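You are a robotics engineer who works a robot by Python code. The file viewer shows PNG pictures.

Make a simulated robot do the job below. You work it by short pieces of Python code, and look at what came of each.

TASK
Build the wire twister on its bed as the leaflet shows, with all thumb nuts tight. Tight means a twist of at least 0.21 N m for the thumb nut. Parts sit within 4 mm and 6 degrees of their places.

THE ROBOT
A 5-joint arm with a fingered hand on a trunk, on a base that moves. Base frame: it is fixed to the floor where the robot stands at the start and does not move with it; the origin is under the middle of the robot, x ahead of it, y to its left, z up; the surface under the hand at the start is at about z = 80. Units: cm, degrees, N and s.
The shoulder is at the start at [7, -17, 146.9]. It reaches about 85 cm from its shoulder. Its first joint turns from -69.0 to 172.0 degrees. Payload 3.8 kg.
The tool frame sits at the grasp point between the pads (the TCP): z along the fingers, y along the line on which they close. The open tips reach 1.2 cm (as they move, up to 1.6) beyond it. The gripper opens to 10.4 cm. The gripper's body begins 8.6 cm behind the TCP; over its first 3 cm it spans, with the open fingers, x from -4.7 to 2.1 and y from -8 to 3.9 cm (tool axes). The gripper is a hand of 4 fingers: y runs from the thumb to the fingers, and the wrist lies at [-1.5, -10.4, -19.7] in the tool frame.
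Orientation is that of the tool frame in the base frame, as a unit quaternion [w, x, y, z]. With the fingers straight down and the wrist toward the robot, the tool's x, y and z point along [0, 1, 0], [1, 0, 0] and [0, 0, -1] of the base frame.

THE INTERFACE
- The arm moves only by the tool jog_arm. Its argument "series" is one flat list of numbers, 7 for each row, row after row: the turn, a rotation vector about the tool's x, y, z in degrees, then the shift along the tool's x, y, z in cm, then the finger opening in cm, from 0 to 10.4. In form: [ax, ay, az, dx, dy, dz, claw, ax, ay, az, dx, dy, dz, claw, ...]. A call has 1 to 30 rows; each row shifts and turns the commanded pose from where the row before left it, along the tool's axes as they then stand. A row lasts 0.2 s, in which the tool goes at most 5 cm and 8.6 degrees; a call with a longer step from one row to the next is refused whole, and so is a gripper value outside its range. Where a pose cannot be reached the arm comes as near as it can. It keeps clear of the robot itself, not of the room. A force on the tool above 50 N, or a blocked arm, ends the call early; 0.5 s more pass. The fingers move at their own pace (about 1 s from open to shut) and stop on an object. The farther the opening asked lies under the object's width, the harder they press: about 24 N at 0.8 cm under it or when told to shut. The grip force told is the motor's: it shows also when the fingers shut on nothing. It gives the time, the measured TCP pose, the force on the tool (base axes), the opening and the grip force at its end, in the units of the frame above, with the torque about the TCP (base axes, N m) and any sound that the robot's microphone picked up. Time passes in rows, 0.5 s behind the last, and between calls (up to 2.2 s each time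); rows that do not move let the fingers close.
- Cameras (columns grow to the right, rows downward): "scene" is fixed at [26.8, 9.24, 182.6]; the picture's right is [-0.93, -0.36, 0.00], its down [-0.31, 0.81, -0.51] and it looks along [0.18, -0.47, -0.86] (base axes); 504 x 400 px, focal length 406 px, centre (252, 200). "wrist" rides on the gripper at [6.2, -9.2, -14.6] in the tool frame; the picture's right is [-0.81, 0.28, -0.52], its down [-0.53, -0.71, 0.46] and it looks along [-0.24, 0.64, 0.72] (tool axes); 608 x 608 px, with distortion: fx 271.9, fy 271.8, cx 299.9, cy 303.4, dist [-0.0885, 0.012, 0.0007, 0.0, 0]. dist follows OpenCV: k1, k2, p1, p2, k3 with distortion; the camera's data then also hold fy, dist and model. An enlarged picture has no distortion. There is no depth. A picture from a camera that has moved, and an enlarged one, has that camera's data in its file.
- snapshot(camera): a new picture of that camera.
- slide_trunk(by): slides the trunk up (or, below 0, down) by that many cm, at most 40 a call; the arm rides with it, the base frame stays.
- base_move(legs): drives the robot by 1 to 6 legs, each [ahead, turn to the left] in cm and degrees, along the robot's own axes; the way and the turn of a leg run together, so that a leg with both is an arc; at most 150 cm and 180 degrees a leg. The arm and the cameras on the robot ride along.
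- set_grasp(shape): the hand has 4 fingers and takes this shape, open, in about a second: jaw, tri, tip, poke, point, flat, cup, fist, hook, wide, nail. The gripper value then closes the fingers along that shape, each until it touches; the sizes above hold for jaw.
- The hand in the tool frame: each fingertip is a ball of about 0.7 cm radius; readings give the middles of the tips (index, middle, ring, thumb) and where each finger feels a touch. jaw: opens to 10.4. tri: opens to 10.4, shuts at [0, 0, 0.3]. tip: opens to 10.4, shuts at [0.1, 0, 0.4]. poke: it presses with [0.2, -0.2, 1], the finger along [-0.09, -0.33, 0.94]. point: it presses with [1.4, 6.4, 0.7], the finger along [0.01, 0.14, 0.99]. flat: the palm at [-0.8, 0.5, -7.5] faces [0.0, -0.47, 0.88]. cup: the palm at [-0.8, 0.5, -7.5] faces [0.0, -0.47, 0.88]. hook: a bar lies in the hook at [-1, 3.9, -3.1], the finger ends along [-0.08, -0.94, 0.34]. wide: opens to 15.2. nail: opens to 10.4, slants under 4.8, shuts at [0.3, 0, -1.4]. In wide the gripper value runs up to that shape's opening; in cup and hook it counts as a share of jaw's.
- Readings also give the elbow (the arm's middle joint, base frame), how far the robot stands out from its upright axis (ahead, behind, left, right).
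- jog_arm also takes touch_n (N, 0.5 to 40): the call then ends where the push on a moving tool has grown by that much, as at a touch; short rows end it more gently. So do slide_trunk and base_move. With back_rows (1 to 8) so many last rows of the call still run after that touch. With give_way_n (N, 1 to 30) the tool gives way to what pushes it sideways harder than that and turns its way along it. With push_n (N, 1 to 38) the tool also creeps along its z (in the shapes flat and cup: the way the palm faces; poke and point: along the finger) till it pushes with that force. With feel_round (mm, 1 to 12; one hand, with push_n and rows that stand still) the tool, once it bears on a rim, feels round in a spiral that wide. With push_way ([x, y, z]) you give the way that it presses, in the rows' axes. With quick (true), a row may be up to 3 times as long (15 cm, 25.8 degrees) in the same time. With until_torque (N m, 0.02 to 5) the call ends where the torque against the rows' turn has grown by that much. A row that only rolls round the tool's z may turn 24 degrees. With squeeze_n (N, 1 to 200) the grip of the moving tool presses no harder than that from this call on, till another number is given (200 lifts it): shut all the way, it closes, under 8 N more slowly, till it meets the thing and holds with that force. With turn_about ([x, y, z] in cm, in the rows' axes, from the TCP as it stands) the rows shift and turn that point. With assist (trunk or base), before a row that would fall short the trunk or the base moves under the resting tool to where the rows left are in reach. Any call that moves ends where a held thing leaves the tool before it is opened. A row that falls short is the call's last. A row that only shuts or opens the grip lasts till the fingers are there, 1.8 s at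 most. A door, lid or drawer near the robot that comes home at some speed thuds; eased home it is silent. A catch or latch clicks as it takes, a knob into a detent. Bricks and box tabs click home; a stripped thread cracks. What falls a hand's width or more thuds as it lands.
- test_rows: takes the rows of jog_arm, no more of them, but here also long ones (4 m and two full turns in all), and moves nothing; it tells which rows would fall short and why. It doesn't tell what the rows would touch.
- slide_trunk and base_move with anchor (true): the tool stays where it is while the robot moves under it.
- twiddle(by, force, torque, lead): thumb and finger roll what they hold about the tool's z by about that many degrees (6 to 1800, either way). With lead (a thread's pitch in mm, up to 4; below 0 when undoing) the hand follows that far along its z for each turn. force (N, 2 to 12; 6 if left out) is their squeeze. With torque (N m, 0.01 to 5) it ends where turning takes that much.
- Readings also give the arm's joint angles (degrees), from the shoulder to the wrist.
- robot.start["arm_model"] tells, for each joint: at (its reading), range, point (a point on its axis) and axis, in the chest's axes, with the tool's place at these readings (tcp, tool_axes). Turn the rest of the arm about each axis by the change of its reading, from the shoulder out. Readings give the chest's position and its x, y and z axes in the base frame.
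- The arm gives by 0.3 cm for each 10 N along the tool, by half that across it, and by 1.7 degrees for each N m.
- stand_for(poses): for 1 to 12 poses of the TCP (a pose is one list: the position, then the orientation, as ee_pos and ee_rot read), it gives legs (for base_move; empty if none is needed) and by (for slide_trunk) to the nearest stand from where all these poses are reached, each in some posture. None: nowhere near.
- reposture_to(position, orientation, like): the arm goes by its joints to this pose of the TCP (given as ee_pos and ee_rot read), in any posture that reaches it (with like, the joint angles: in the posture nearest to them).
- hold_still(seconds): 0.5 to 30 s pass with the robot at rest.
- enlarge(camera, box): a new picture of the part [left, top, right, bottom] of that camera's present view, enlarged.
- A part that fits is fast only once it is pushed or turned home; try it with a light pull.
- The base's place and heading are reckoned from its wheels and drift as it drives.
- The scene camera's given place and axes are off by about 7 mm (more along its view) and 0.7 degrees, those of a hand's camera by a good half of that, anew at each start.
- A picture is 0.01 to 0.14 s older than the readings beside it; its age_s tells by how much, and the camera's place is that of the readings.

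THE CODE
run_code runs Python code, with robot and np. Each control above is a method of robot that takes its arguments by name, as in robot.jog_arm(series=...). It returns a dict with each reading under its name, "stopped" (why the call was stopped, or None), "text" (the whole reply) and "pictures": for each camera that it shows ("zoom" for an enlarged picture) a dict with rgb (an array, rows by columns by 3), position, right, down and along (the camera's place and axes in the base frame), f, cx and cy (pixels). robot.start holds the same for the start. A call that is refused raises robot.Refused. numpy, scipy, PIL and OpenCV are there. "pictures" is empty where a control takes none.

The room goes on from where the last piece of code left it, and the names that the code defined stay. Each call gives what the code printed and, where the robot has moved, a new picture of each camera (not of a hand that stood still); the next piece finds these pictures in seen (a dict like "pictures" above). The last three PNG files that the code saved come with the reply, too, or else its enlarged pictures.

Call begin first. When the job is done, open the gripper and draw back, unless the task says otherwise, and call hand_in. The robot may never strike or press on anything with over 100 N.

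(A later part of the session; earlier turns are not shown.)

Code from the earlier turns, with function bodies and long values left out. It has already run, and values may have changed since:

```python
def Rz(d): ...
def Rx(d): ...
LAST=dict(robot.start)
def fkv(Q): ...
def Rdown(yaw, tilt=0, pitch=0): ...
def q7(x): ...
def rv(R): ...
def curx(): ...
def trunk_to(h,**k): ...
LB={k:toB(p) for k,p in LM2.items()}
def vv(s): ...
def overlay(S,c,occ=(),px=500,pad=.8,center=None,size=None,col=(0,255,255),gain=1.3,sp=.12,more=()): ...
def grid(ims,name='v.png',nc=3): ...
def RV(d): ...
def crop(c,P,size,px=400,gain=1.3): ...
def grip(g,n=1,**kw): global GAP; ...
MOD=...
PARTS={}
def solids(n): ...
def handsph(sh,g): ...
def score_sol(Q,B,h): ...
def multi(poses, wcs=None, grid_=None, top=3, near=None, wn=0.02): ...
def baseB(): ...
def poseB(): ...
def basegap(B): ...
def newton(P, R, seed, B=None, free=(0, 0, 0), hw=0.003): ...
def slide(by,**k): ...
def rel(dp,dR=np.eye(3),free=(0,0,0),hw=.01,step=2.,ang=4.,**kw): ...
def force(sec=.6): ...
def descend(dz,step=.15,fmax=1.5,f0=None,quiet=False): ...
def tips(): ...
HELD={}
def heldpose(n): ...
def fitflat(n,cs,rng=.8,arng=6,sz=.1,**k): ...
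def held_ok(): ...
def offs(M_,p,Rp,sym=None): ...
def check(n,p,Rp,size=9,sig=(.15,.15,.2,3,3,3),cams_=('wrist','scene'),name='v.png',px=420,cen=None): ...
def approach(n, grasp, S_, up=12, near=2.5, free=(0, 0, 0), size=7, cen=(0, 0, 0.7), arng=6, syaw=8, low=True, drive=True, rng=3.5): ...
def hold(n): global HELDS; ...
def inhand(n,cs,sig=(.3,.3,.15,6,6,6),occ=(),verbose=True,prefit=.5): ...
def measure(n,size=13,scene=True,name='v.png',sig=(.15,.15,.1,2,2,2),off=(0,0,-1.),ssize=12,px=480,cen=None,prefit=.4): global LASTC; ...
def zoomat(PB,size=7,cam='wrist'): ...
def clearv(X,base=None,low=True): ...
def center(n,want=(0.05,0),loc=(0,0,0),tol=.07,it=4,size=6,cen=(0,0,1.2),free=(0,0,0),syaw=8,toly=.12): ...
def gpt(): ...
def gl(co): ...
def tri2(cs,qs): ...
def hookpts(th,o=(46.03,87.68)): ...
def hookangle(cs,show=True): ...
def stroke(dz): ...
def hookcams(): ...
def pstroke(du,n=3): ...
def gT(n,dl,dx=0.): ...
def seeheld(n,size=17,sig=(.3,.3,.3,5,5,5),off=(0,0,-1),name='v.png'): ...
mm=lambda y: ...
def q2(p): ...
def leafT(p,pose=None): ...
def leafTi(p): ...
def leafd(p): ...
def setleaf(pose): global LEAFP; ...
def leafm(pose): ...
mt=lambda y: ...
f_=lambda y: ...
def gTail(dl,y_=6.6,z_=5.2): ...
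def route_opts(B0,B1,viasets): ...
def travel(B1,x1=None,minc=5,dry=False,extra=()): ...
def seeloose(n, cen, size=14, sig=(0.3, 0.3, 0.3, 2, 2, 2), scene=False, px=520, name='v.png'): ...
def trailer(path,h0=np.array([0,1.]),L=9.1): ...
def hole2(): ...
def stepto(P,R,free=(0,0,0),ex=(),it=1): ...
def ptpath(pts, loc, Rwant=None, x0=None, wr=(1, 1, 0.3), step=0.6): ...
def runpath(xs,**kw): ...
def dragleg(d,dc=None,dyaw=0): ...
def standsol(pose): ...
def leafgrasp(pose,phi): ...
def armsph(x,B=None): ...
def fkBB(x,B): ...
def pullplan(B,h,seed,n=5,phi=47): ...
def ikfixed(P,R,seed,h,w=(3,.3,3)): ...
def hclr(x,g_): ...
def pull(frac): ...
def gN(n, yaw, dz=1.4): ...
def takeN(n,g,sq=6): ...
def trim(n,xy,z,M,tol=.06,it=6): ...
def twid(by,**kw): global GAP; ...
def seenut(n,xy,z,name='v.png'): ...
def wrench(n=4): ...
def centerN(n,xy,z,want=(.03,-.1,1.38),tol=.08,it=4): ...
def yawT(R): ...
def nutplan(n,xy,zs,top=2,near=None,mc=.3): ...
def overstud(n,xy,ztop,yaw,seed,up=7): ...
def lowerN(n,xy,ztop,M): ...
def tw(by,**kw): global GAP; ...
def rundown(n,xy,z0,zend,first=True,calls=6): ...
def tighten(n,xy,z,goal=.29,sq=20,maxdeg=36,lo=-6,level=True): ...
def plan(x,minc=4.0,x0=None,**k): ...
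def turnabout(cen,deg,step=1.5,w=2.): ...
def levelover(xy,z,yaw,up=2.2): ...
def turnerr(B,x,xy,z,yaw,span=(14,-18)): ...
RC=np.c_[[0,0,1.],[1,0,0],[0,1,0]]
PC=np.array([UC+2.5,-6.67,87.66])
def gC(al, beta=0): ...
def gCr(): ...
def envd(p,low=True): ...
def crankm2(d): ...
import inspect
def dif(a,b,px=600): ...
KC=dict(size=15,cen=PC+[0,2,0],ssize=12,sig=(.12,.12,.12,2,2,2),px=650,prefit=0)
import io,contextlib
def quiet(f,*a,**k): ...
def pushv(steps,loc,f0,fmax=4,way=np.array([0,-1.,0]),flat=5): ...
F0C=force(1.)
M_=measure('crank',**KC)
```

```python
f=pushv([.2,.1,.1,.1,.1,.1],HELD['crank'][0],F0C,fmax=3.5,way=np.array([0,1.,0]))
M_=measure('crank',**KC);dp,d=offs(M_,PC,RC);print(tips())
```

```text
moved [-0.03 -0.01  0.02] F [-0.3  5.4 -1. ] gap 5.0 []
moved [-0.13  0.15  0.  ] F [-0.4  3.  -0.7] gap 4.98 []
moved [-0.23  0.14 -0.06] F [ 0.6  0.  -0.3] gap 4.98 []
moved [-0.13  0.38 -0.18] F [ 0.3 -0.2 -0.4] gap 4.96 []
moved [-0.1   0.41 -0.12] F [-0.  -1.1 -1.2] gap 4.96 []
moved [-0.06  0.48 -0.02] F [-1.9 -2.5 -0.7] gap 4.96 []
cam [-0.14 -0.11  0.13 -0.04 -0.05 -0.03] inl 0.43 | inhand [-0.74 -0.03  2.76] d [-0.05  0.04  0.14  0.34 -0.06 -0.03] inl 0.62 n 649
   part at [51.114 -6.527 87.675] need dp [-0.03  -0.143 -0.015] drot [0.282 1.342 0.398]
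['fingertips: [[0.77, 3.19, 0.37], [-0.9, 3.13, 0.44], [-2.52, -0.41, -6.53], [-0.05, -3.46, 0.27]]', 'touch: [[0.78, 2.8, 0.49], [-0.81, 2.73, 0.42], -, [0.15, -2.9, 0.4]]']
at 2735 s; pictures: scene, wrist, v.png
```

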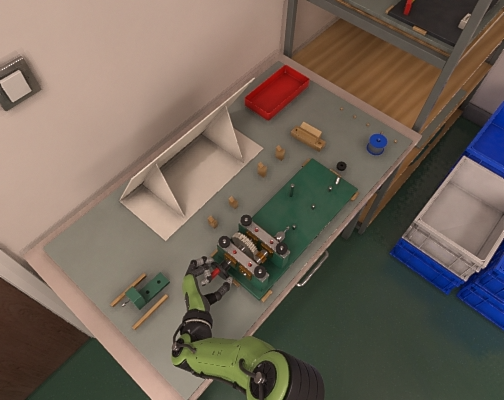

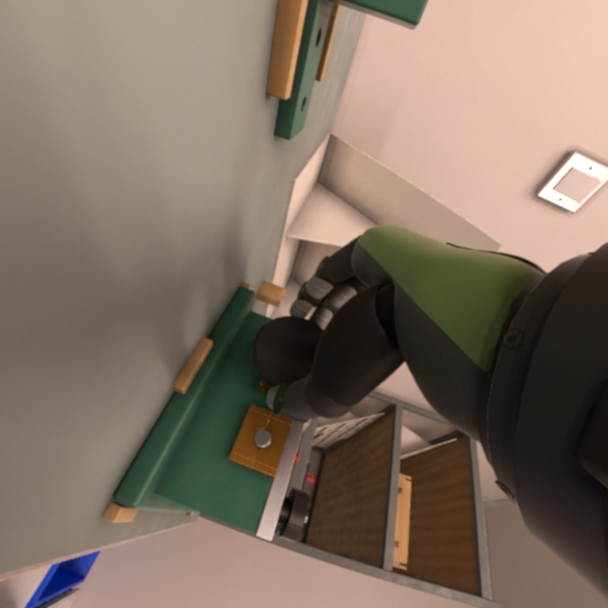

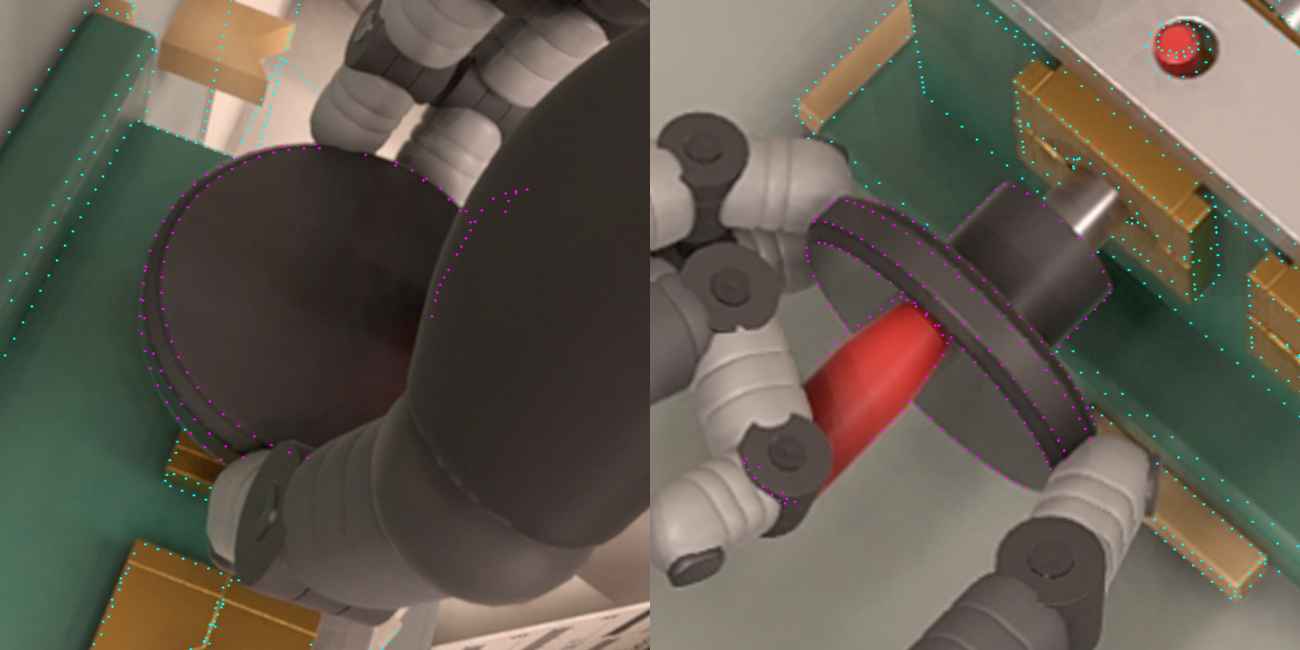

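```python
gcen=PARTS['gear']['p'] if 'gear' in PARTS else None;print(list(PARTS),gcen)
ga=zoomat([51.08,-13,89],9,'scene')
f=pushv([.12,.1],HELD['crank'][0],F0C,fmax=4.2,way=np.array([0,1.,0]))
M_=measure('crank',**KC);dp,d=offs(M_,PC,RC);print(tips())
gb=zoomat([51.08,-13,89],9,'scene')
f=pushv([.2,.15,.1],HELD['crank'][0],F0C,fmax=1.5)
M_=measure('crank',**KC);dp,d=offs(M_,PC,RC);print(tips())
gc=zoomat([51.08,-13,89],9,'scene')
grid([crop(g_,np.array([51.08,-13,89]),9,450) for g_ in (ga,gb,gc)],'w.png')
```

```text
['L1', 'L2', 'L3', 'L4', 'U1', 'U2', 'U3', 'U4', 'N1', 'N2', 'N3', 'N4', 'N5', 'T1', 'T2', 'tail', 'crank', 'spool', 'guide', 'spin', 'gear'] [ 51.104 -13.463  87.658]
moved [-0.01  0.03 -0.01] F [-0.7 -4.8 -1.2] gap 4.96 []
cam [-0.05 -0.23  0.09  0.02  0.03 -0.03] inl 0.45 | inhand [-0.77  0.06  2.91] d [-0.03  0.09  0.14 -0.15 -0.06 -0.03] inl 0.63 n 635
   part at [51.111 -6.522 87.695] need dp [-0.027 -0.148 -0.035] drot [0.294 1.404 0.359]
['fingertips: [[0.77, 3.19, 0.37], [-0.9, 3.13, 0.44], [-2.52, -0.41, -6.53], [-0.05, -3.46, 0.27]]', 'touch: [[0.73, 2.81, 0.58], [-0.8, 2.75, 0.47], -, [0.04, -2.88, 0.37]]']
moved [ 0.03 -0.04 -0.  ] F [-2.4 -1.2 -1.4] gap 4.96 []
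moved [-0.01 -0.16 -0.18] F [-2.2  1.8 -1.3] gap 4.98 []
cam [-0.18 -0.06 -0.06 -0.01 -0.05 -0.03] inl 0.42 | inhand [-0.69 -0.04  2.71] d [ 0.08 -0.1  -0.2   0.04 -0.05  0.63] inl 0.63 n 652
   part at [51.126 -6.647 87.656] need dp [-0.042 -0.023  0.004] drot [0.364 1.888 0.415]
['fingertips: [[0.87, 3.21, 0.41], [-0.9, 3.13, 0.44], [-2.52, -0.41, -6.53], [0.05, -3.34, 0.31]]', 'touch: [[0.75, 2.76, 0.38], [-0.7, 2.66, 0.4], -, [0.06, -2.97, 0.34]]']
at 2738 s; pictures: scene, wrist, v.png, w.png
```

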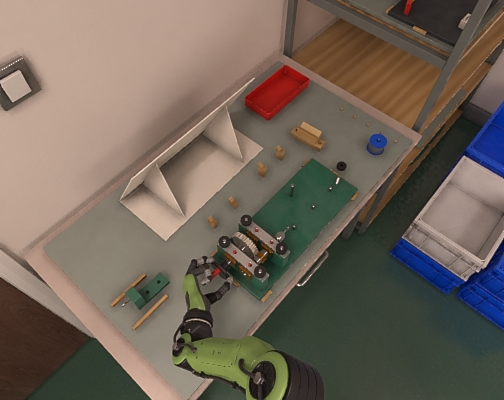

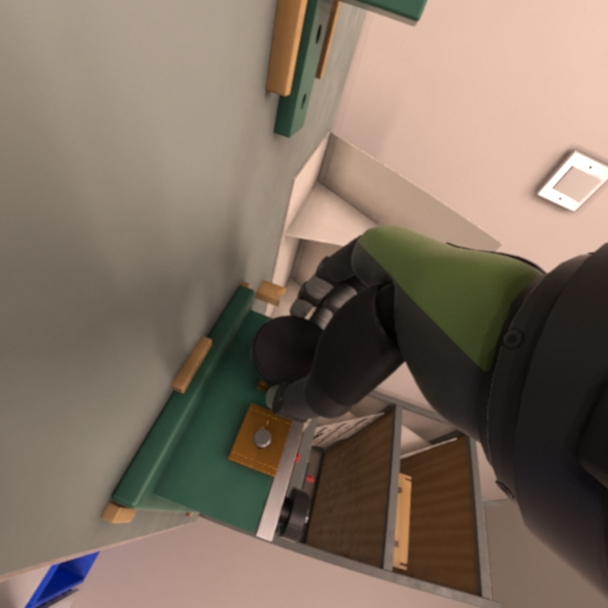

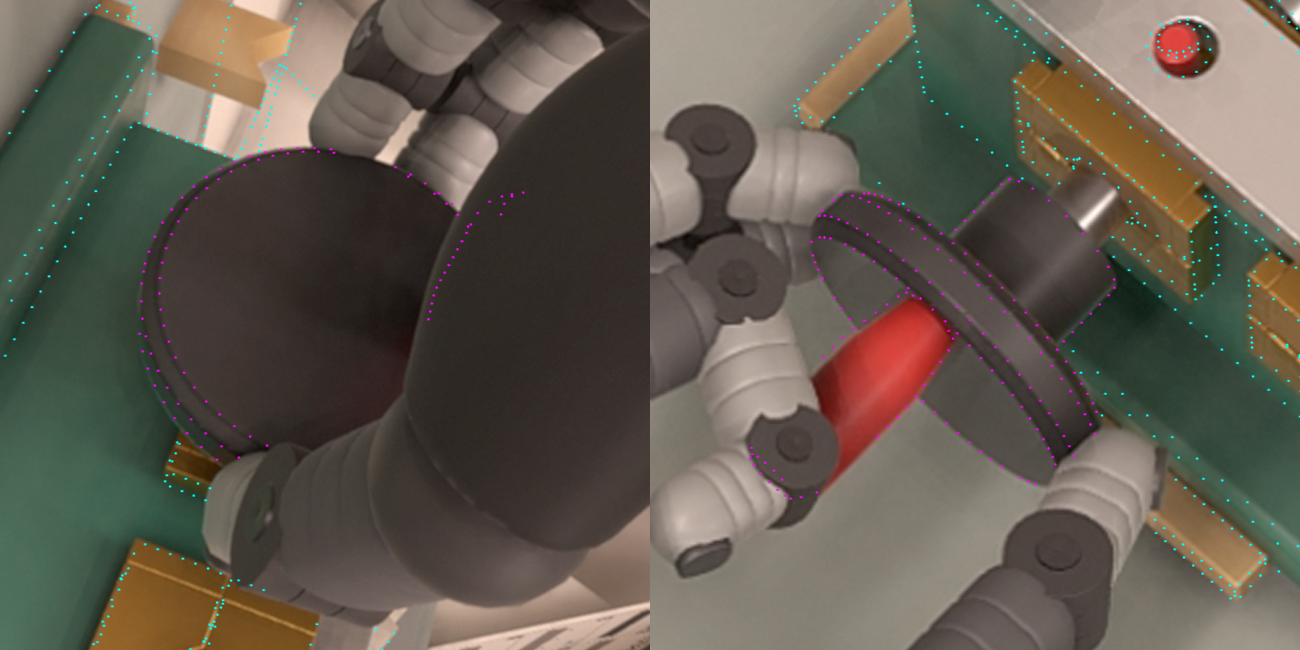

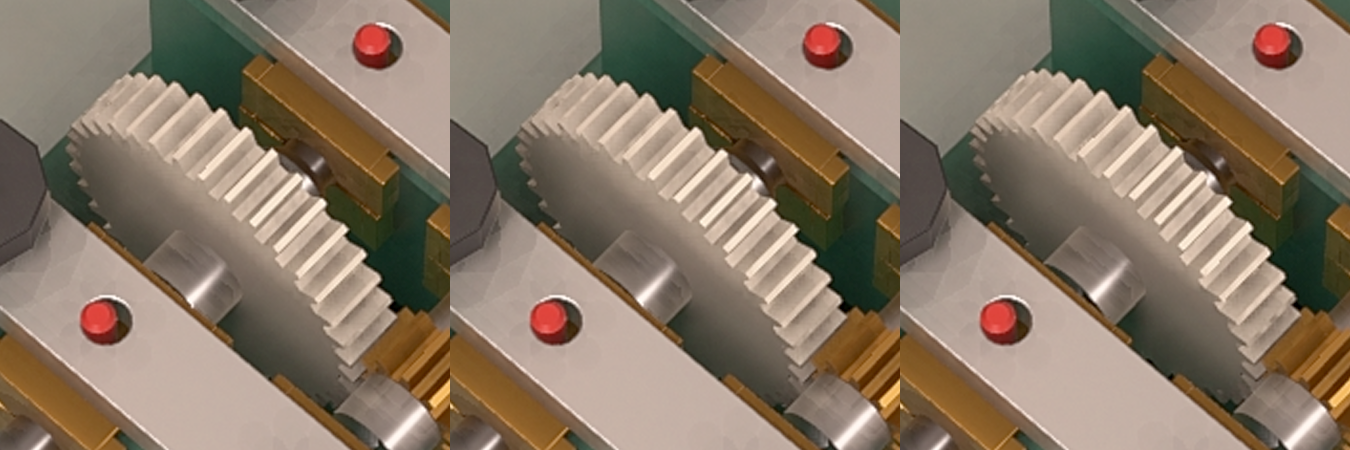

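```python
grip(0,n=2,squeeze_n=3);print(force()-F0C,LAST['finger_gap'])
grip(7.2,n=4);print(force()-F0C,tips())
hold(None);PARTS['crank'].update(p=M_[0].copy(),R=M_[1].copy(),on=True)
xs=ptpath([[0,2,0],[0,6,0]],np.zeros(3),step=1.5,wr=(1,1,1))
r=runpath(xs,touch_n=4);print(force()-F0C,tips())
y,ims=check('crank',PC,RC,size=11,cen=PC+[0,2,0],px=600)
```

```text
[-0.389  0.737 -0.64 ] 5.16
[0.146 0.038 0.45 ] ['fingertips: [[0.87, 4.32, 0.37], [-0.93, 4.31, 0.4], [-2.5, -0.7, -5.65], [0.05, -4.4, 0.29]]']
   [0. 2. 0.] [-47.  77.  79. -70.  59.] err 0.00 rot [-0.4  0.4 -0.1] [('crank', 1.34), ('gear', 3.7)]
   [0. 6. 0.] [-43.  75.  84. -75.  55.] err 0.00 rot [-0.7  1.8 -0.7] [('crank', 3.55), ('stat', 5.8)]
[ 0.353 -0.071  0.29 ] ['fingertips: [[0.87, 4.32, 0.37], [-0.93, 4.31, 0.4], [-2.5, -0.7, -5.65], [0.05, -4.4, 0.29]]']
crank off its place by [ 0.04 -0.01  0.02 -0.3  -1.94 -0.28] inl 0.61 n 692
at 2745 s; pictures: scene, wrist, v.png
```

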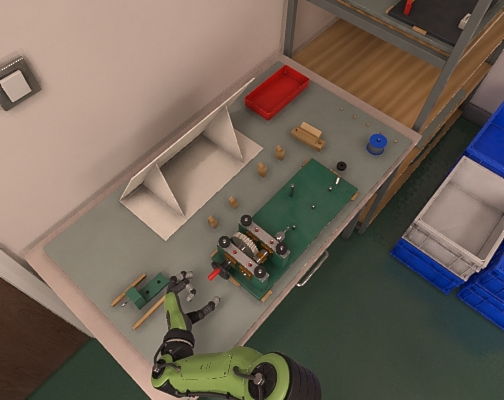

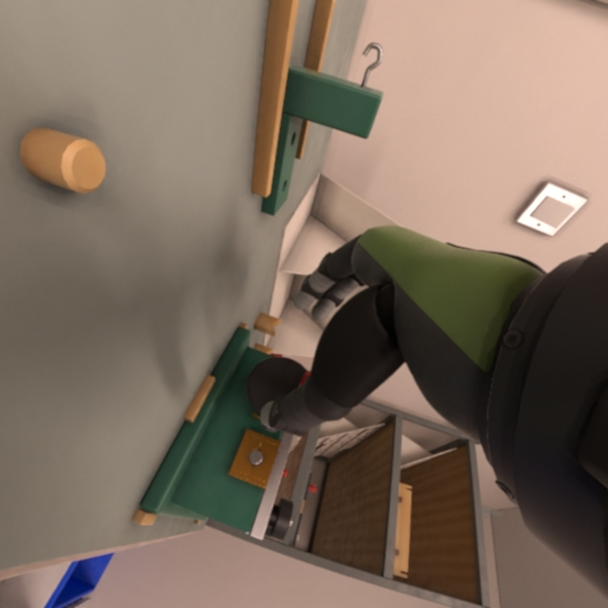

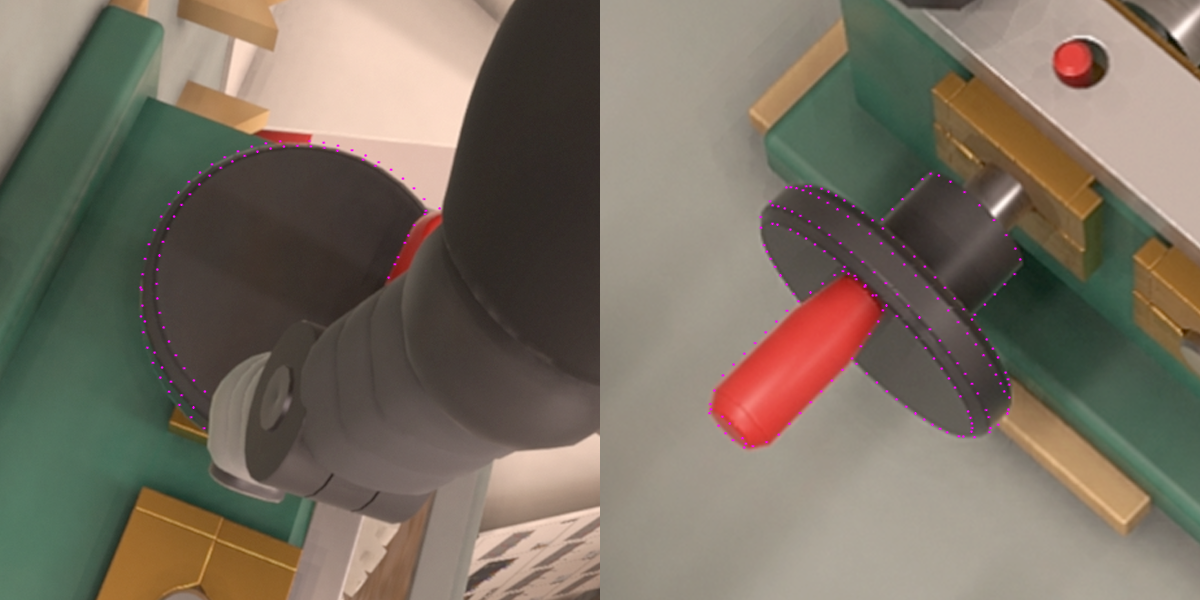

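```python
trunk_to(147.)
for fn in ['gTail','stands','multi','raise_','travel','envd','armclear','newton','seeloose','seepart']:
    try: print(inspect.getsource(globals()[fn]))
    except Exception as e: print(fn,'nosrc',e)
print(PARTS['tail'],curx(),baseB())
for s in MOD['tail']: v_=vv(s);print(type(s),v_.min(0),v_.max(0))
```

```text
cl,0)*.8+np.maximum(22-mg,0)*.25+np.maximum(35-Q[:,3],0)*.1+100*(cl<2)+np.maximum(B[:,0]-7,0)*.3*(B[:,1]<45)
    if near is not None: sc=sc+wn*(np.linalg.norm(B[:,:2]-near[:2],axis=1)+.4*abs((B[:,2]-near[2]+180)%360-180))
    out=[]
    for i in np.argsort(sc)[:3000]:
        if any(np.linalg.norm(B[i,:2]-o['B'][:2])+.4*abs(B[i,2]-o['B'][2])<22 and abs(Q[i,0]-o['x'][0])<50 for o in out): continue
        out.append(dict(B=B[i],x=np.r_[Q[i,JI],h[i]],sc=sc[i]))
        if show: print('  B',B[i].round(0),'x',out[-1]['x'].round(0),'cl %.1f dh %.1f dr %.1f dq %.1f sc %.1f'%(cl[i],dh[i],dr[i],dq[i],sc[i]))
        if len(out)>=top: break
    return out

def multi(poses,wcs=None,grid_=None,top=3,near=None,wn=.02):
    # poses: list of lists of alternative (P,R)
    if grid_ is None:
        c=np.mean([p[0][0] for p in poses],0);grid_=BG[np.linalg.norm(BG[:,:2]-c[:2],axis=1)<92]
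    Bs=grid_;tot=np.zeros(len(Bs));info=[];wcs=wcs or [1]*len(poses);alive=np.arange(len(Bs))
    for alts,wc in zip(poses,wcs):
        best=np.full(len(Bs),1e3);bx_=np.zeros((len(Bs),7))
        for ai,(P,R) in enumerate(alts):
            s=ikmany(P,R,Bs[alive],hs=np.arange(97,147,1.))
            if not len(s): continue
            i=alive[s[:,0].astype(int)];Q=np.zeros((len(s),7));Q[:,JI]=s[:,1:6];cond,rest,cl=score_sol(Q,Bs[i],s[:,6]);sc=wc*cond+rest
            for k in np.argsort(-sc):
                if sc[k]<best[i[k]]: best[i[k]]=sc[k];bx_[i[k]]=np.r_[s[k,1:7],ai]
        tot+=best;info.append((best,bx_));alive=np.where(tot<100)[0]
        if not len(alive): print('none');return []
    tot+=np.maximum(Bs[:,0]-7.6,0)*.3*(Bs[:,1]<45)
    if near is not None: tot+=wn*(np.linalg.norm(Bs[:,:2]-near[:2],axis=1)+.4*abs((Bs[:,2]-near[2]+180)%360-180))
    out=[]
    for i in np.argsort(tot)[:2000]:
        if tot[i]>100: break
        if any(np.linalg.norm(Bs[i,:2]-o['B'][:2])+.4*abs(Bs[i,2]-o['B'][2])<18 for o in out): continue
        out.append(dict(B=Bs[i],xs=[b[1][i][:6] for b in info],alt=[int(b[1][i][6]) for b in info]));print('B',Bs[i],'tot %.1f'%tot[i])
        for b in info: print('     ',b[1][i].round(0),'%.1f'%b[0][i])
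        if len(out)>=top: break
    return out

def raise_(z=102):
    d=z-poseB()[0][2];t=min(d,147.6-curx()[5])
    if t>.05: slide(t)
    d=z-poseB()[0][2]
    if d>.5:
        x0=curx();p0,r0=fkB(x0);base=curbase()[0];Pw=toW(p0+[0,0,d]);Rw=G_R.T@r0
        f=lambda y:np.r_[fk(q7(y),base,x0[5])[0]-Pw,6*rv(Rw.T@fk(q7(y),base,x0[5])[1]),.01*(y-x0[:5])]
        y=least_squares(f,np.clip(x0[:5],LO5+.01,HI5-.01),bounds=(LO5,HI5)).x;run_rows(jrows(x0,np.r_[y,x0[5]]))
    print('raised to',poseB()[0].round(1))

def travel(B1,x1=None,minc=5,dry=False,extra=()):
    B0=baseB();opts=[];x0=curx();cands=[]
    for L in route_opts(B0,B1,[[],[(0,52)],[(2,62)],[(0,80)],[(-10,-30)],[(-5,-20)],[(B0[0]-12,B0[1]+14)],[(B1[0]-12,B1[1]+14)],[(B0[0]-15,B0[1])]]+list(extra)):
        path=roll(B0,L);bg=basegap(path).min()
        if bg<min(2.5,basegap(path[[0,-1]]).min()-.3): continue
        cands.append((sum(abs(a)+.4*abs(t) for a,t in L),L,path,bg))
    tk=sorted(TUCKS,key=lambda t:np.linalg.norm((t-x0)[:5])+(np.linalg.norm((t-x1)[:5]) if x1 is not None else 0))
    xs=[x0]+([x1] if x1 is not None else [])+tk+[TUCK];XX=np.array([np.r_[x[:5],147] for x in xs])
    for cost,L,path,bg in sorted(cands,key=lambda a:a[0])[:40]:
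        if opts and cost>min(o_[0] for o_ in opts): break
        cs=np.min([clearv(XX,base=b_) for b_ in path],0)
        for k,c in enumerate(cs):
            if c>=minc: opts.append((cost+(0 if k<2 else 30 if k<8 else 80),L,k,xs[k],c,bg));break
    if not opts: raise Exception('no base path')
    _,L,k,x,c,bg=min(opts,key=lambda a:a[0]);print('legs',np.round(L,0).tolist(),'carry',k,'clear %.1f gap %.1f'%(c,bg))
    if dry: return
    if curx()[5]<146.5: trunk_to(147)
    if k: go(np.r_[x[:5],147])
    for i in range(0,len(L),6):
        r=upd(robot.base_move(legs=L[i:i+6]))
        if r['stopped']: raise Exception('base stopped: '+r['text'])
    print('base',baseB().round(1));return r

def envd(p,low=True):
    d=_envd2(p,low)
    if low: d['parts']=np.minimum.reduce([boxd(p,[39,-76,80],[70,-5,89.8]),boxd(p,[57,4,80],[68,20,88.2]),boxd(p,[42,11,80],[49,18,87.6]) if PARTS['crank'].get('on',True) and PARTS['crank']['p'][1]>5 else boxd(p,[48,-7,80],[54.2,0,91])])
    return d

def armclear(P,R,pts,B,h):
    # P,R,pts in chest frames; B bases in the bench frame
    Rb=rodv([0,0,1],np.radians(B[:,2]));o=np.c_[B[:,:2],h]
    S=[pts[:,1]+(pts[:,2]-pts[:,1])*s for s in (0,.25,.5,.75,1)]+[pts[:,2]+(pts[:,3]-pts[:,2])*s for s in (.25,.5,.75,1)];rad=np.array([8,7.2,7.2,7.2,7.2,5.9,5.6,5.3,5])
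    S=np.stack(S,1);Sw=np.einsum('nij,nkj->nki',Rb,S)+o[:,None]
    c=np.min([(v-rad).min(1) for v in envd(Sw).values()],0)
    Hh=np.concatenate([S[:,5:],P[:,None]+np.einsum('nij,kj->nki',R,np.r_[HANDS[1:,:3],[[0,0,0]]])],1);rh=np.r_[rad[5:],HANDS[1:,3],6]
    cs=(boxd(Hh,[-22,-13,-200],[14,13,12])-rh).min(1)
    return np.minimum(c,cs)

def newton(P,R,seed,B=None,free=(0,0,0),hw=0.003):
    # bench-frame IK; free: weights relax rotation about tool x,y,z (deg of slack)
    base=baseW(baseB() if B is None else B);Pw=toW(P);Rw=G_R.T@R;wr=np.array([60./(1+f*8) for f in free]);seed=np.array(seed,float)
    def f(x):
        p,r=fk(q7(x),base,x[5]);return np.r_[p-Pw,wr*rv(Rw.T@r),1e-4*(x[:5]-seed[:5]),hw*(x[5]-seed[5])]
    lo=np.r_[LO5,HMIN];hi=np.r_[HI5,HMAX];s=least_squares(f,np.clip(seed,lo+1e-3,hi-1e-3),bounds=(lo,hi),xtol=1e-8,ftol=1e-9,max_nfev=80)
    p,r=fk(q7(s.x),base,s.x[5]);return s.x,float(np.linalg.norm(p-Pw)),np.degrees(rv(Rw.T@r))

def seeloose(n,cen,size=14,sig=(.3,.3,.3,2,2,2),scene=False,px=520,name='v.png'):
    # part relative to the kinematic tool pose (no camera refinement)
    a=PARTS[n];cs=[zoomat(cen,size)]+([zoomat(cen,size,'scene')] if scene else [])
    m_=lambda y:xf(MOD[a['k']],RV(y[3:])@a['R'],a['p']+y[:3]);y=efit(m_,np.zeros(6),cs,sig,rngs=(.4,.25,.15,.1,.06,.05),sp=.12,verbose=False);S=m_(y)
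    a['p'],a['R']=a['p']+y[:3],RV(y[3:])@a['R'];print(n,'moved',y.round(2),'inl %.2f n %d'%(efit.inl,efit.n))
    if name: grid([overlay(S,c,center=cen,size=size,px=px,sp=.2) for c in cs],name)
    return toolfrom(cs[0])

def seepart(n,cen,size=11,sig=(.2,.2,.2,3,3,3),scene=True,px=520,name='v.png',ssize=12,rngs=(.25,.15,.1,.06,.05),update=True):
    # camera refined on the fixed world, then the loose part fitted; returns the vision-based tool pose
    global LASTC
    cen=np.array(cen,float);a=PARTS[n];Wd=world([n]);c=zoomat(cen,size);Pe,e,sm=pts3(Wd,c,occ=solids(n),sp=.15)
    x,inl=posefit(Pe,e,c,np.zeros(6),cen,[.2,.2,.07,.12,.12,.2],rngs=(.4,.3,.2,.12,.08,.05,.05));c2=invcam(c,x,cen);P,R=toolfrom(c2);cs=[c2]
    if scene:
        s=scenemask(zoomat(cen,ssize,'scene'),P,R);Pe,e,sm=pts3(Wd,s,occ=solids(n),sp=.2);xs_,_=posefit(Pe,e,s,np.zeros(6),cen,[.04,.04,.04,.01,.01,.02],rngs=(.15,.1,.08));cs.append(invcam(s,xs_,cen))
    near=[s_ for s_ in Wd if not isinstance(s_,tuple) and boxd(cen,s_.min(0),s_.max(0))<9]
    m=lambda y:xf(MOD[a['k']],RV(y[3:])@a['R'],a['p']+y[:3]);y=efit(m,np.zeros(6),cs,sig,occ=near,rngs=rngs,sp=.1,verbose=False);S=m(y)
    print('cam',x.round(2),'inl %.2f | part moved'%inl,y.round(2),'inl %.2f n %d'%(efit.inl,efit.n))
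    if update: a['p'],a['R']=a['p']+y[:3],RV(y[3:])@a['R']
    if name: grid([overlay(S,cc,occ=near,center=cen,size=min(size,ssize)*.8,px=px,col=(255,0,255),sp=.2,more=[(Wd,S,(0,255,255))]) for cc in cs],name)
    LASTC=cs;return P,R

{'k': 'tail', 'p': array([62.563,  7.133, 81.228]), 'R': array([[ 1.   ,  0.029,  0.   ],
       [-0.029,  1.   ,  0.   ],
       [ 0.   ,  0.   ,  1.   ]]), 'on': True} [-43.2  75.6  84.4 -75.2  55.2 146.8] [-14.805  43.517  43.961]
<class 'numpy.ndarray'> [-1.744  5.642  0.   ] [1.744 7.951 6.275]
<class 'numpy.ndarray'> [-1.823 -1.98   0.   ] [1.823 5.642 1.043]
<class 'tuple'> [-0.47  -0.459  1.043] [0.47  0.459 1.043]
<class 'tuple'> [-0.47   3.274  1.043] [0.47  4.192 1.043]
at 2748 s; pictures: scene, wrist
```

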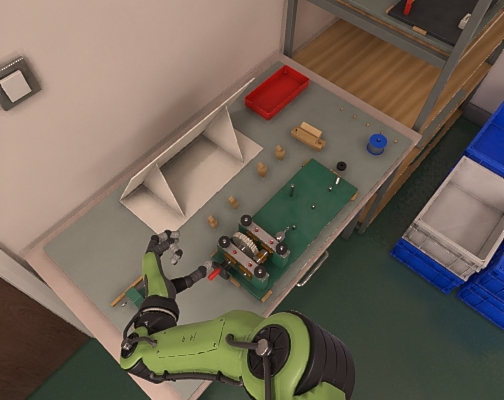

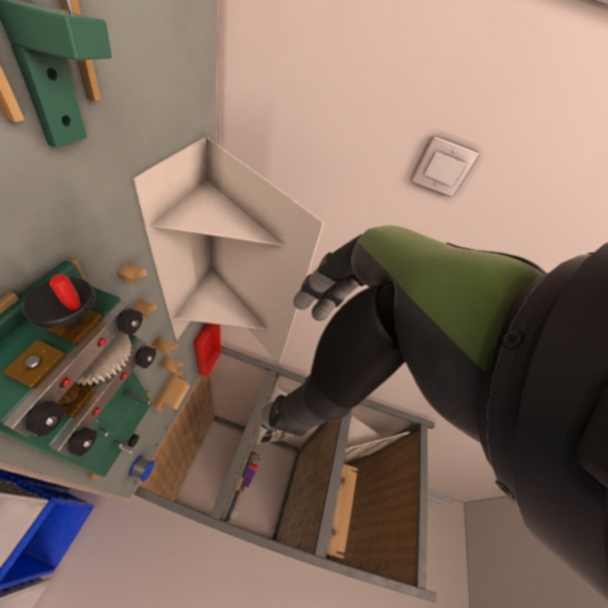

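```python
PTL=np.array([46.08,-48.10,82.67])
P,R=gTail(0,6.76,4.8)()
pl=(PTL+[0,6.76,4.8],Rx(-9)@Rdown(0))
print('both');o2=multi([[(P,R)],[pl]],wcs=[.5,1],near=baseB(),top=4)
print('pick');o1=multi([[(P,R)]],near=baseB(),top=4)
print('place');o3=multi([[pl]],near=baseB(),top=4,wn=.01)
```

```text
both
B [-15.    5.5  45. ] tot 11.9
      [ 36.  26.  39. -47.  36. 137.   0.] 4.9
      [-52.  68.  48.   8.  99. 138.   0.] 6.2
B [ 7.5 23.  22.5] tot 12.2
      [ -2.  17.  99. -64.  30. 138.   0.] 6.8
      [-47.  65.  41.  27.  76. 138.   0.] 4.6
B [-7.5 15.5 30. ] tot 13.6
      [ 23.  19.  66. -57.  29. 137.   0.] 7.2
      [-53.  75.  50.  15.  94. 134.   0.] 5.8
B [ 7.5 15.5 52.5] tot 14.9
      [-26.  41. 102. -60.  77. 141.   0.] 4.8
      [ 156.  138.   37.  -71. -109.  140.    0.] 9.4
pick
B [ 37.5  65.5 -30. ] tot 5.1
      [-44. 125. 112.  -1. 103. 116.   0.] 3.4
B [12.5 68.  37.5] tot 5.3
      [-46.  61.  35.  29.  91. 138.   0.] 4.5
B [ 25.  58. -15.] tot 5.4
      [-48. 127. 115. -15. 116. 118.   0.] 4.1
B [22.5 68.   7.5] tot 5.5
      [-51.  83.  79.   5.  90. 132.   0.] 4.3
place
B [ 7.5 23.  22.5] tot 4.9
      [-47.  65.  41.  27.  76. 138.   0.] 4.6
B [  7.5  10.5 -15. ] tot 5.3
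      [-51. 126. 104. -12. 108. 120.   0.] 4.7
B [-5.  15.5 37.5] tot 5.4
      [-47.  62.  36.  22.  85. 139.   0.] 5.1
B [ 2.5  5.5 15. ] tot 5.7
      [-51.  77.  91. -18.  83. 137.   0.] 5.2
at 2748 s; pictures: none, as the robot has not moved
```

```python
for o in o2[:3]:
    B=o['B'];xa,xb=o['xs'];print('B',B)
    x=xa.copy()
    for t in np.linspace(0,1,7):
        Pt=P+(pl[0]-P)*t+[0,0,0];Rt=RV(np.degrees(rv(pl[1]@R.T))*t)@R
        x,ep,er=newton(Pt,Rt,x,B=B,free=(1,1,3),hw=.02);print('   ',x.round(0),round(ep,2),er.round(0),'clear up',clearv(np.r_[x[:5],147.],base=B).round(1))
    travel(B,np.r_[xa[:5],147],dry=True)
```

```text
B [-15.    5.5  45. ]
    [ 36.  26.  39. -47.  36. 137.] 0.0 [-0. -0.  0.] clear up [6.9]
    [ 41.  28.   4. -17.  33. 146.] 0.01 [-0. -0.  1.] clear up [-2.]
    [ 36.  32.   4. -20.  40. 148.] 0.4 [ 4. -2. 10.] clear up [-4.4]
    [ 32.  37.   4. -28.  48. 148.] 0.73 [ 8. -5. 23.] clear up [-5.9]
    [ 25.  41.   4. -29.  57. 148.] 0.84 [ 8. -7. 33.] clear up [-5.8]
    [ 14.  44.   4. -18.  63. 148.] 1.0 [ 3. -8. 33.] clear up [-5.9]
    [-52.  67.  48.   8.  99. 138.] 0.01 [-0. -0.  0.] clear up [5.7]
legs [[0.0, 46.0], [-38.0, 0.0], [0.0, -45.0]] carry 0 clear 6.2 gap 24.6
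B [ 7.5 23.  22.5]
    [ -2.  17.  99. -64.  30. 138.] 0.0 [-0. -0.  0.] clear up [5.9]
    [ -9.  24.  84. -44.  37. 147.] 0.01 [-1. -1.  3.] clear up [-1.8]
    [-17.  32.  81. -35.  47. 148.] 0.02 [-2. -1.  7.] clear up [-4.1]
    [-26.  41.  76. -24.  56. 148.] 0.03 [-3. -1.  8.] clear up [-5.9]
    [-47.  63.  79. -10.  77. 142.] 0.0 [-0. -0.  0.] clear up [1.1]
    [-46.  62.  60.   8.  75. 142.] 0.0 [ 0.  0. -0.] clear up [1.]
    [-47.  64.  41.  27.  76. 138.] 0.0 [-0. -0.  0.] clear up [5.2]
legs [[0.0, -87.0], [30.0, 0.0], [0.0, 65.0]] carry 0 clear 14.6 gap 2.2
B [-7.5 15.5 30. ]
    [ 23.  19.  66. -57.  29. 137.] 0.0 [-0. -0.  0.] clear up [6.6]
    [ 17.  22.  50. -37.  33. 147.] 0.01 [-0. -1.  3.] clear up [-1.8]
    [  8.  29.  54. -35.  42. 148.] 0.03 [-2. -2.  9.] clear up [-4.3]
    [ -2.  36.  57. -31.  51. 148.] 0.05 [-3. -3. 13.] clear up [-5.7]
    [ -9.  42.  53. -21.  58. 148.] 0.06 [-5. -3. 15.] clear up [-5.7]
    [-55.  80.  69.  -2. 100. 135.] 0.01 [-0. -0.  0.] clear up [8.2]
    [-53.  75.  50.  14.  94. 134.] 0.0 [-0. -0.  0.] clear up [9.5]
legs [[0.0, 61.0], [-29.0, 0.0], [0.0, -75.0]] carry 1 clear 6.6 gap 17.6
at 2748 s; pictures: none, as the robot has not moved
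```

```python
grip(5.4)
S_=dict(B=o1[1]['B'],x=o1[1]['xs'][0]);print(S_)
gT_=gTail(0,6.76,4.8)
approach('tail',gT_,S_,up=14,near=4,size=15,cen=(0,4,2.5),arng=5)
P,R=gT_();P1,R1=poseB();print('need',P-P1,np.degrees(rv(R@R1.T)),PARTS['tail'])
```

```text
{'B': array([12.5, 68. , 37.5]), 'x': array([-46.321,  60.59 ,  35.499,  28.652,  90.96 , 137.952])}
legs [[0.0, -2.0], [37.0, 0.0], [0.0, -4.0]] carry 0 clear 5.7 gap 21.5
base [12.9 68.2 37.5]
ik [-46.1  60.1  34.7  29.3  90.4 138.1] err 0.0 [ 0.  0. -0.]
locate d [ 0.251  0.262  0.018  0.03  -0.001  0.03 ] score 0.64/0.45 inl 0.31 n 927 base [12.608 67.799 37.501]
tail [62.49   7.071 81.242 -1.825] inl 0.60 n 324
hand clearance [('stat', 2.75), ('leaf', 18.06), ('doorhandle', 25.43)]
ik [-46.1  60.2  35.7  28.2  90.7 138.3] [-0. -0.  0.] (11.3, 'bench')
moveB x [-46.4  60.4  35.7  28.4  91.2 142.1] err [-0.006 -0.017  0.002] [-0.225 -0.123  0.121] F [-0.1, -0.4, -0.4]
tail [62.453  7.205 81.285 -1.461] inl 0.69 n 306
need [-0.087  0.118 -3.955] [-0.224 -0.124  0.485] {'k': 'tail', 'p': array([62.453,  7.205, 81.285]), 'R': array([[ 1.   ,  0.025,  0.   ],
       [-0.025,  1.   ,  0.   ],
       [ 0.   ,  0.   ,  1.   ]]), 'on': True}
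at 2763 s; pictures: scene, wrist, v.png
```

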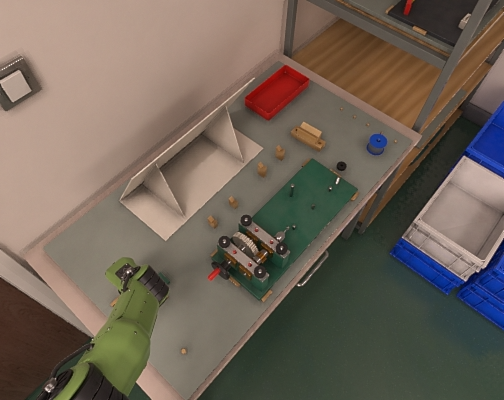

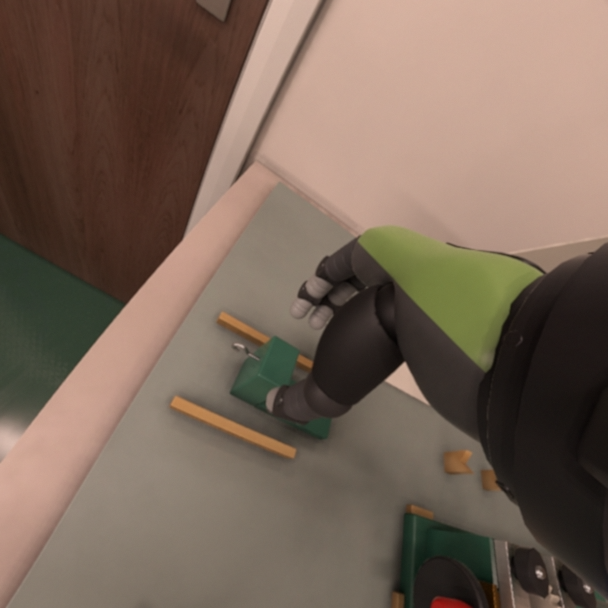

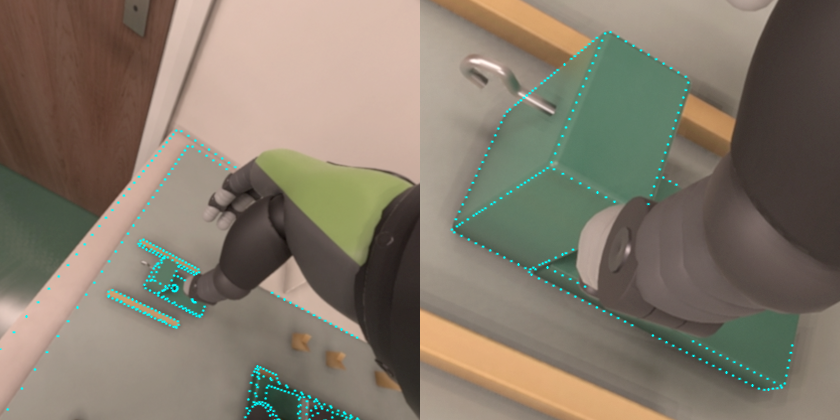

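```python
rel([*(P-P1)[:2],0],R@R1.T)
descend(poseB()[0][2]-P[2]-1.2,step=1.)
t=center('tail',want=(0,0),loc=(0,6.76,4.8),size=13,cen=(0,5,3),syaw=3)
P,R=gT_();descend(poseB()[0][2]-P[2],step=.6)
t=center('tail',want=(0,0),loc=(0,6.76,4.8),size=13,cen=(0,5,3),syaw=3,it=2)
f0=force();grip(4.3);grip(0,squeeze_n=6);grip(0,n=2,squeeze_n=16);print(LAST['finger_gap'],tips(),force()-f0,LAST['grip_force'])
c=zoomat(PARTS['tail']['p']+[0,5,3],14);fitflat('tail',[c],rng=.3,arng=2,syaw=3)
P1,R1=poseB();a=PARTS['tail'];HELD['tail']=(R1.T@(a['p']-P1),R1.T@a['R']);print(HELD['tail'],P1)
grid([overlay(solids('tail'),c,px=700,sp=.25)])
```

```text
88.96:(0.1 -0.8 0.6) 87.95:(-0.1 -0.1 0.7) 87.20:(0.0 0.0 0.5)
in tool [0.09 0.04 1.14] inl 0.72
in tool [-0.05  0.02  1.12] inl 0.66
86.53:(-0.0 0.0 -0.1) 86.20:(0.3 0.1 -0.1)
in tool [-0.05  0.08  0.09] inl 0.58
2.98 ['fingertips: [[0.9, 2.16, 0.44], [-0.92, 2.1, 0.37], [-2.44, -0.5, -6.55], [0.03, -2.29, 0.2]]', 'touch: [[0.93, 1.75, 0.45], [-0.89, 1.7, 0.38], -, [-0.05, -1.83, 0.3]]'] [0.189 0.488 0.15 ] 15.7
tail [62.506  7.1   81.364 -1.016] inl 0.60 n 296
(array([-6.794,  0.015,  4.843]), array([[ 0.009,  1.   , -0.004],
       [ 1.   , -0.009,  0.002],
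       [ 0.002, -0.004, -1.   ]])) [62.663 13.91  86.18 ]
at 2777 s; pictures: scene, wrist, v.png
```

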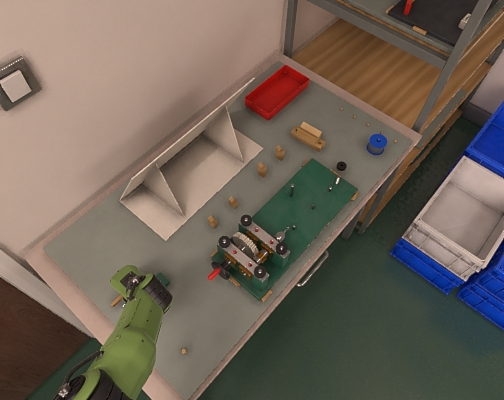

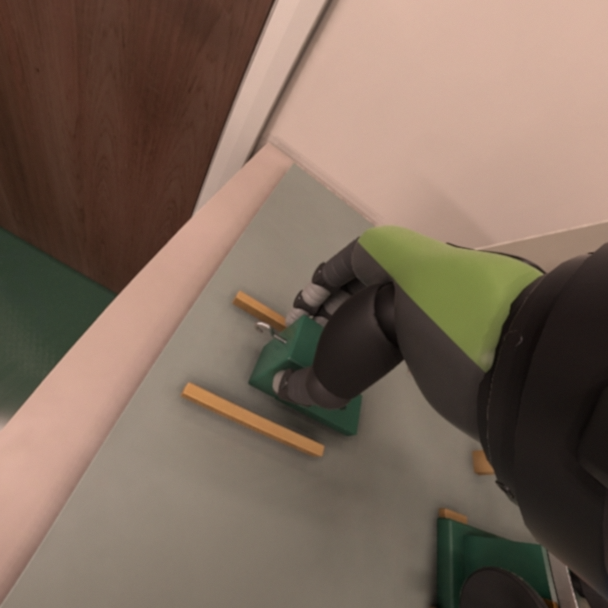

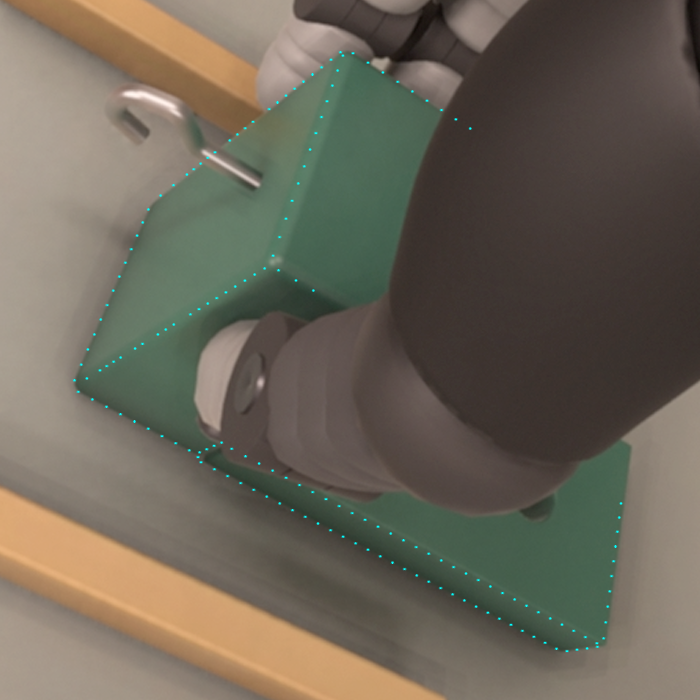

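```python
cs_=zoomat(PTL,10,'scene');SCP=cs_['position'];print(SCP)
def seen_from(x,B,T):
    Q=q7(x)[None];P_,R_,pts,_=fkv(Q)
    S=[pts[0,1]+(pts[0,2]-pts[0,1])*s for s in np.linspace(0,1,7)]+[pts[0,2]+(pts[0,3]-pts[0,2])*s for s in np.linspace(0,1,7)];rad=[7]*7+list(np.linspace(6,4.5,7))
    hs=handsph('tri',3.);S=np.vstack([S,hs[:,:3]@R_[0].T+P_[0]]);rad=np.r_[rad,hs[:,3]]
    S=S@Rz(B[2]).T+[B[0],B[1],x[5]];d=SCP-T;d/=np.linalg.norm(d);w=S-T;t=np.clip(w@d,0,None)
    return (np.linalg.norm(w-t[:,None]*d,axis=1)-rad).min()
pl=(PTL+[0,6.76,4.8+3.5],Rx(-9)@Rdown(0))
o3=multi([[(pl[0]-[0,0,3.5],pl[1])]],near=baseB(),top=8,wn=.01)
for o in o3:
    x,ep,er=newton(*pl,o['xs'][0],B=o['B']);print(o['B'],x.round(0),'gap %.1f'%basegap(o['B'][None])[0],[round(seen_from(x,o['B'],T),1) for T in (LB['s5'],LB['p3'],PTL+[-1.8,0,4],PTL+[-1.8,7,4])])
```

```text
[ 22.052  18.234 182.486]
B [ 7.5 23.  22.5] tot 5.1
      [-47.  65.  41.  27.  76. 138.   0.] 4.6
B [  7.5  10.5 -15. ] tot 5.5
      [-51. 126. 104. -12. 108. 120.   0.] 4.7
B [-5.  15.5 37.5] tot 5.7
      [-47.  62.  36.  22.  85. 139.   0.] 5.1
B [ 2.5  5.5 15. ] tot 5.9
      [-51.  77.  91. -18.  83. 137.   0.] 5.2
B [ -2.5 -44.5  67.5] tot 6.6
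      [-42.  50. 122. -84.  98. 137.   0.] 5.4
B [-2.5 18.   0. ] tot 6.8
      [-56. 113.  74.   8. 108. 122.   0.] 6.1
B [ 7.5 -4.5 -7.5] tot 7.0
      [-54. 130. 128. -42. 118. 122.   0.] 6.1
B [ -5.  -34.5  45. ] tot 7.0
      [-28.  44. 120. -78.  68. 135.   0.] 6.0
[ 7.5 23.  22.5] [-47.  65.  41.  27.  76. 142.] gap 2.2 [np.float64(-1.6), np.float64(0.4), np.float64(-1.4), np.float64(1.6)]
[  7.5  10.5 -15. ] [-51. 126. 104. -12. 108. 124.] gap 3.8 [np.float64(-1.6), np.float64(0.4), np.float64(-1.4), np.float64(1.6)]
[-5.  15.5 37.5] [-47.  62.  36.  22.  85. 142.] gap 15.1 [np.float64(-1.6), np.float64(0.4), np.float64(-1.4), np.float64(1.6)]
[ 2.5  5.5 15. ] [-51.  77.  91. -18.  84. 140.] gap 10.2 [np.float64(-1.6), np.float64(0.4), np.float64(-1.4), np.float64(1.6)]
[ -2.5 -44.5  67.5] [-42.  50. 122. -84.  98. 140.] gap 11.5 [np.float64(-1.6), np.float64(0.4), np.float64(-1.4), np.float64(1.6)]
[-2.5 18.   0. ] [-56. 113.  74.   8. 108. 125.] gap 12.3 [np.float64(-1.6), np.float64(0.4), np.float64(-1.4), np.float64(1.6)]
[ 7.5 -4.5 -7.5] [-54. 130. 128. -42. 118. 126.] gap 8.5 [np.float64(-1.6), np.float64(0.4), np.float64(-1.4), np.float64(1.6)]
[ -5.  -34.5  45. ] [-28.  44. 120. -78.  68. 139.] gap 21.0 [np.float64(-1.6), np.float64(0.4), np.float64(-1.4), np.float64(1.6)]
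at 2777 s; pictures: 3530_zoom.png
```

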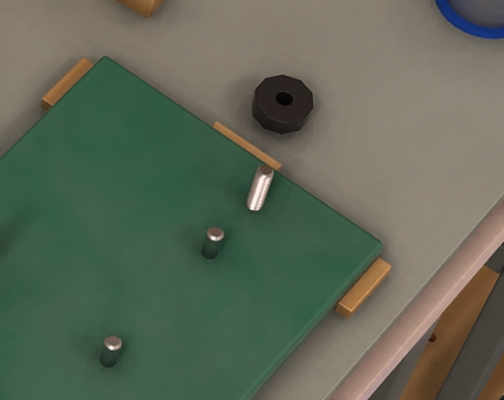

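```python
BT=np.array([3.,12,-9]);XT,ep,er=newton(PTL+[0,6.76,4.8],pl[1],o3[1]['xs'][0],B=BT);print(XT,ep,er,basegap(BT[None]),score_sol(q7(XT)[None],BT[None],XT[5:6]))
f0=force();slide(1.);print(force()-f0);held_ok()
trunk_to(147.5);PARTS['tail']['on']=False;hold('tail');held_ok()
def seeT(name='v.png',sig=(.4,.2,.4,2,8,2)):
    pp,Rp=heldpose('tail');cen=pp+Rp@[0,4.5,2.5];c=zoomat(cen,15);best=None;h0=HELD['tail']
    for th in (0,3,6,-3):
        piv=np.array([0,0,.35]);dR=RV([0,th,0]);HELD['tail']=(piv+dR@(h0[0]-piv),dR@h0[1]);S=quiet(inhand,'tail',[c],sig=sig,prefit=0)
        if best is None or inhand.inl>best[0]+.02: best=(inhand.inl,HELD['tail'],S)
    HELD['tail']=best[1];hold('tail');print('inl %.2f'%best[0],'in hand',HELD['tail'][0].round(2),'sag',np.degrees(rv(HELD['tail'][1]@Rdown(0))).round(1),'world rot',np.degrees(rv(heldpose('tail')[1])).round(1))
    if name: grid([overlay(best[2],c,px=650,sp=.25,center=cen,size=14)],name)
seeT()
```

```text
[-53.138 121.855  95.399  -7.364 109.279 121.498] 1.349620889416358e-05 [-0.  0. -0.] [7.794] (array([2.973]), array([2.284]), array([12.707]))
[-0.198 -0.546 -2.1  ]
gap 2.98 ['touch: [[0.81, 1.78, 0.42], [-0.94, 1.82, 0.44], -, [-0.11, -1.78, 0.29]]']
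gap 2.98 ['touch: [[0.89, 1.82, 0.46], [-0.89, 1.88, 0.4], -, [0.04, -1.81, 0.26]]']
inl 0.65 in hand [-6.5  -0.06  5.02] sag [-0.3  3.8 -0.7] world rot [ 3.8 -0.3 -0.7]
at 2781 s; pictures: scene, wrist, v.png
```

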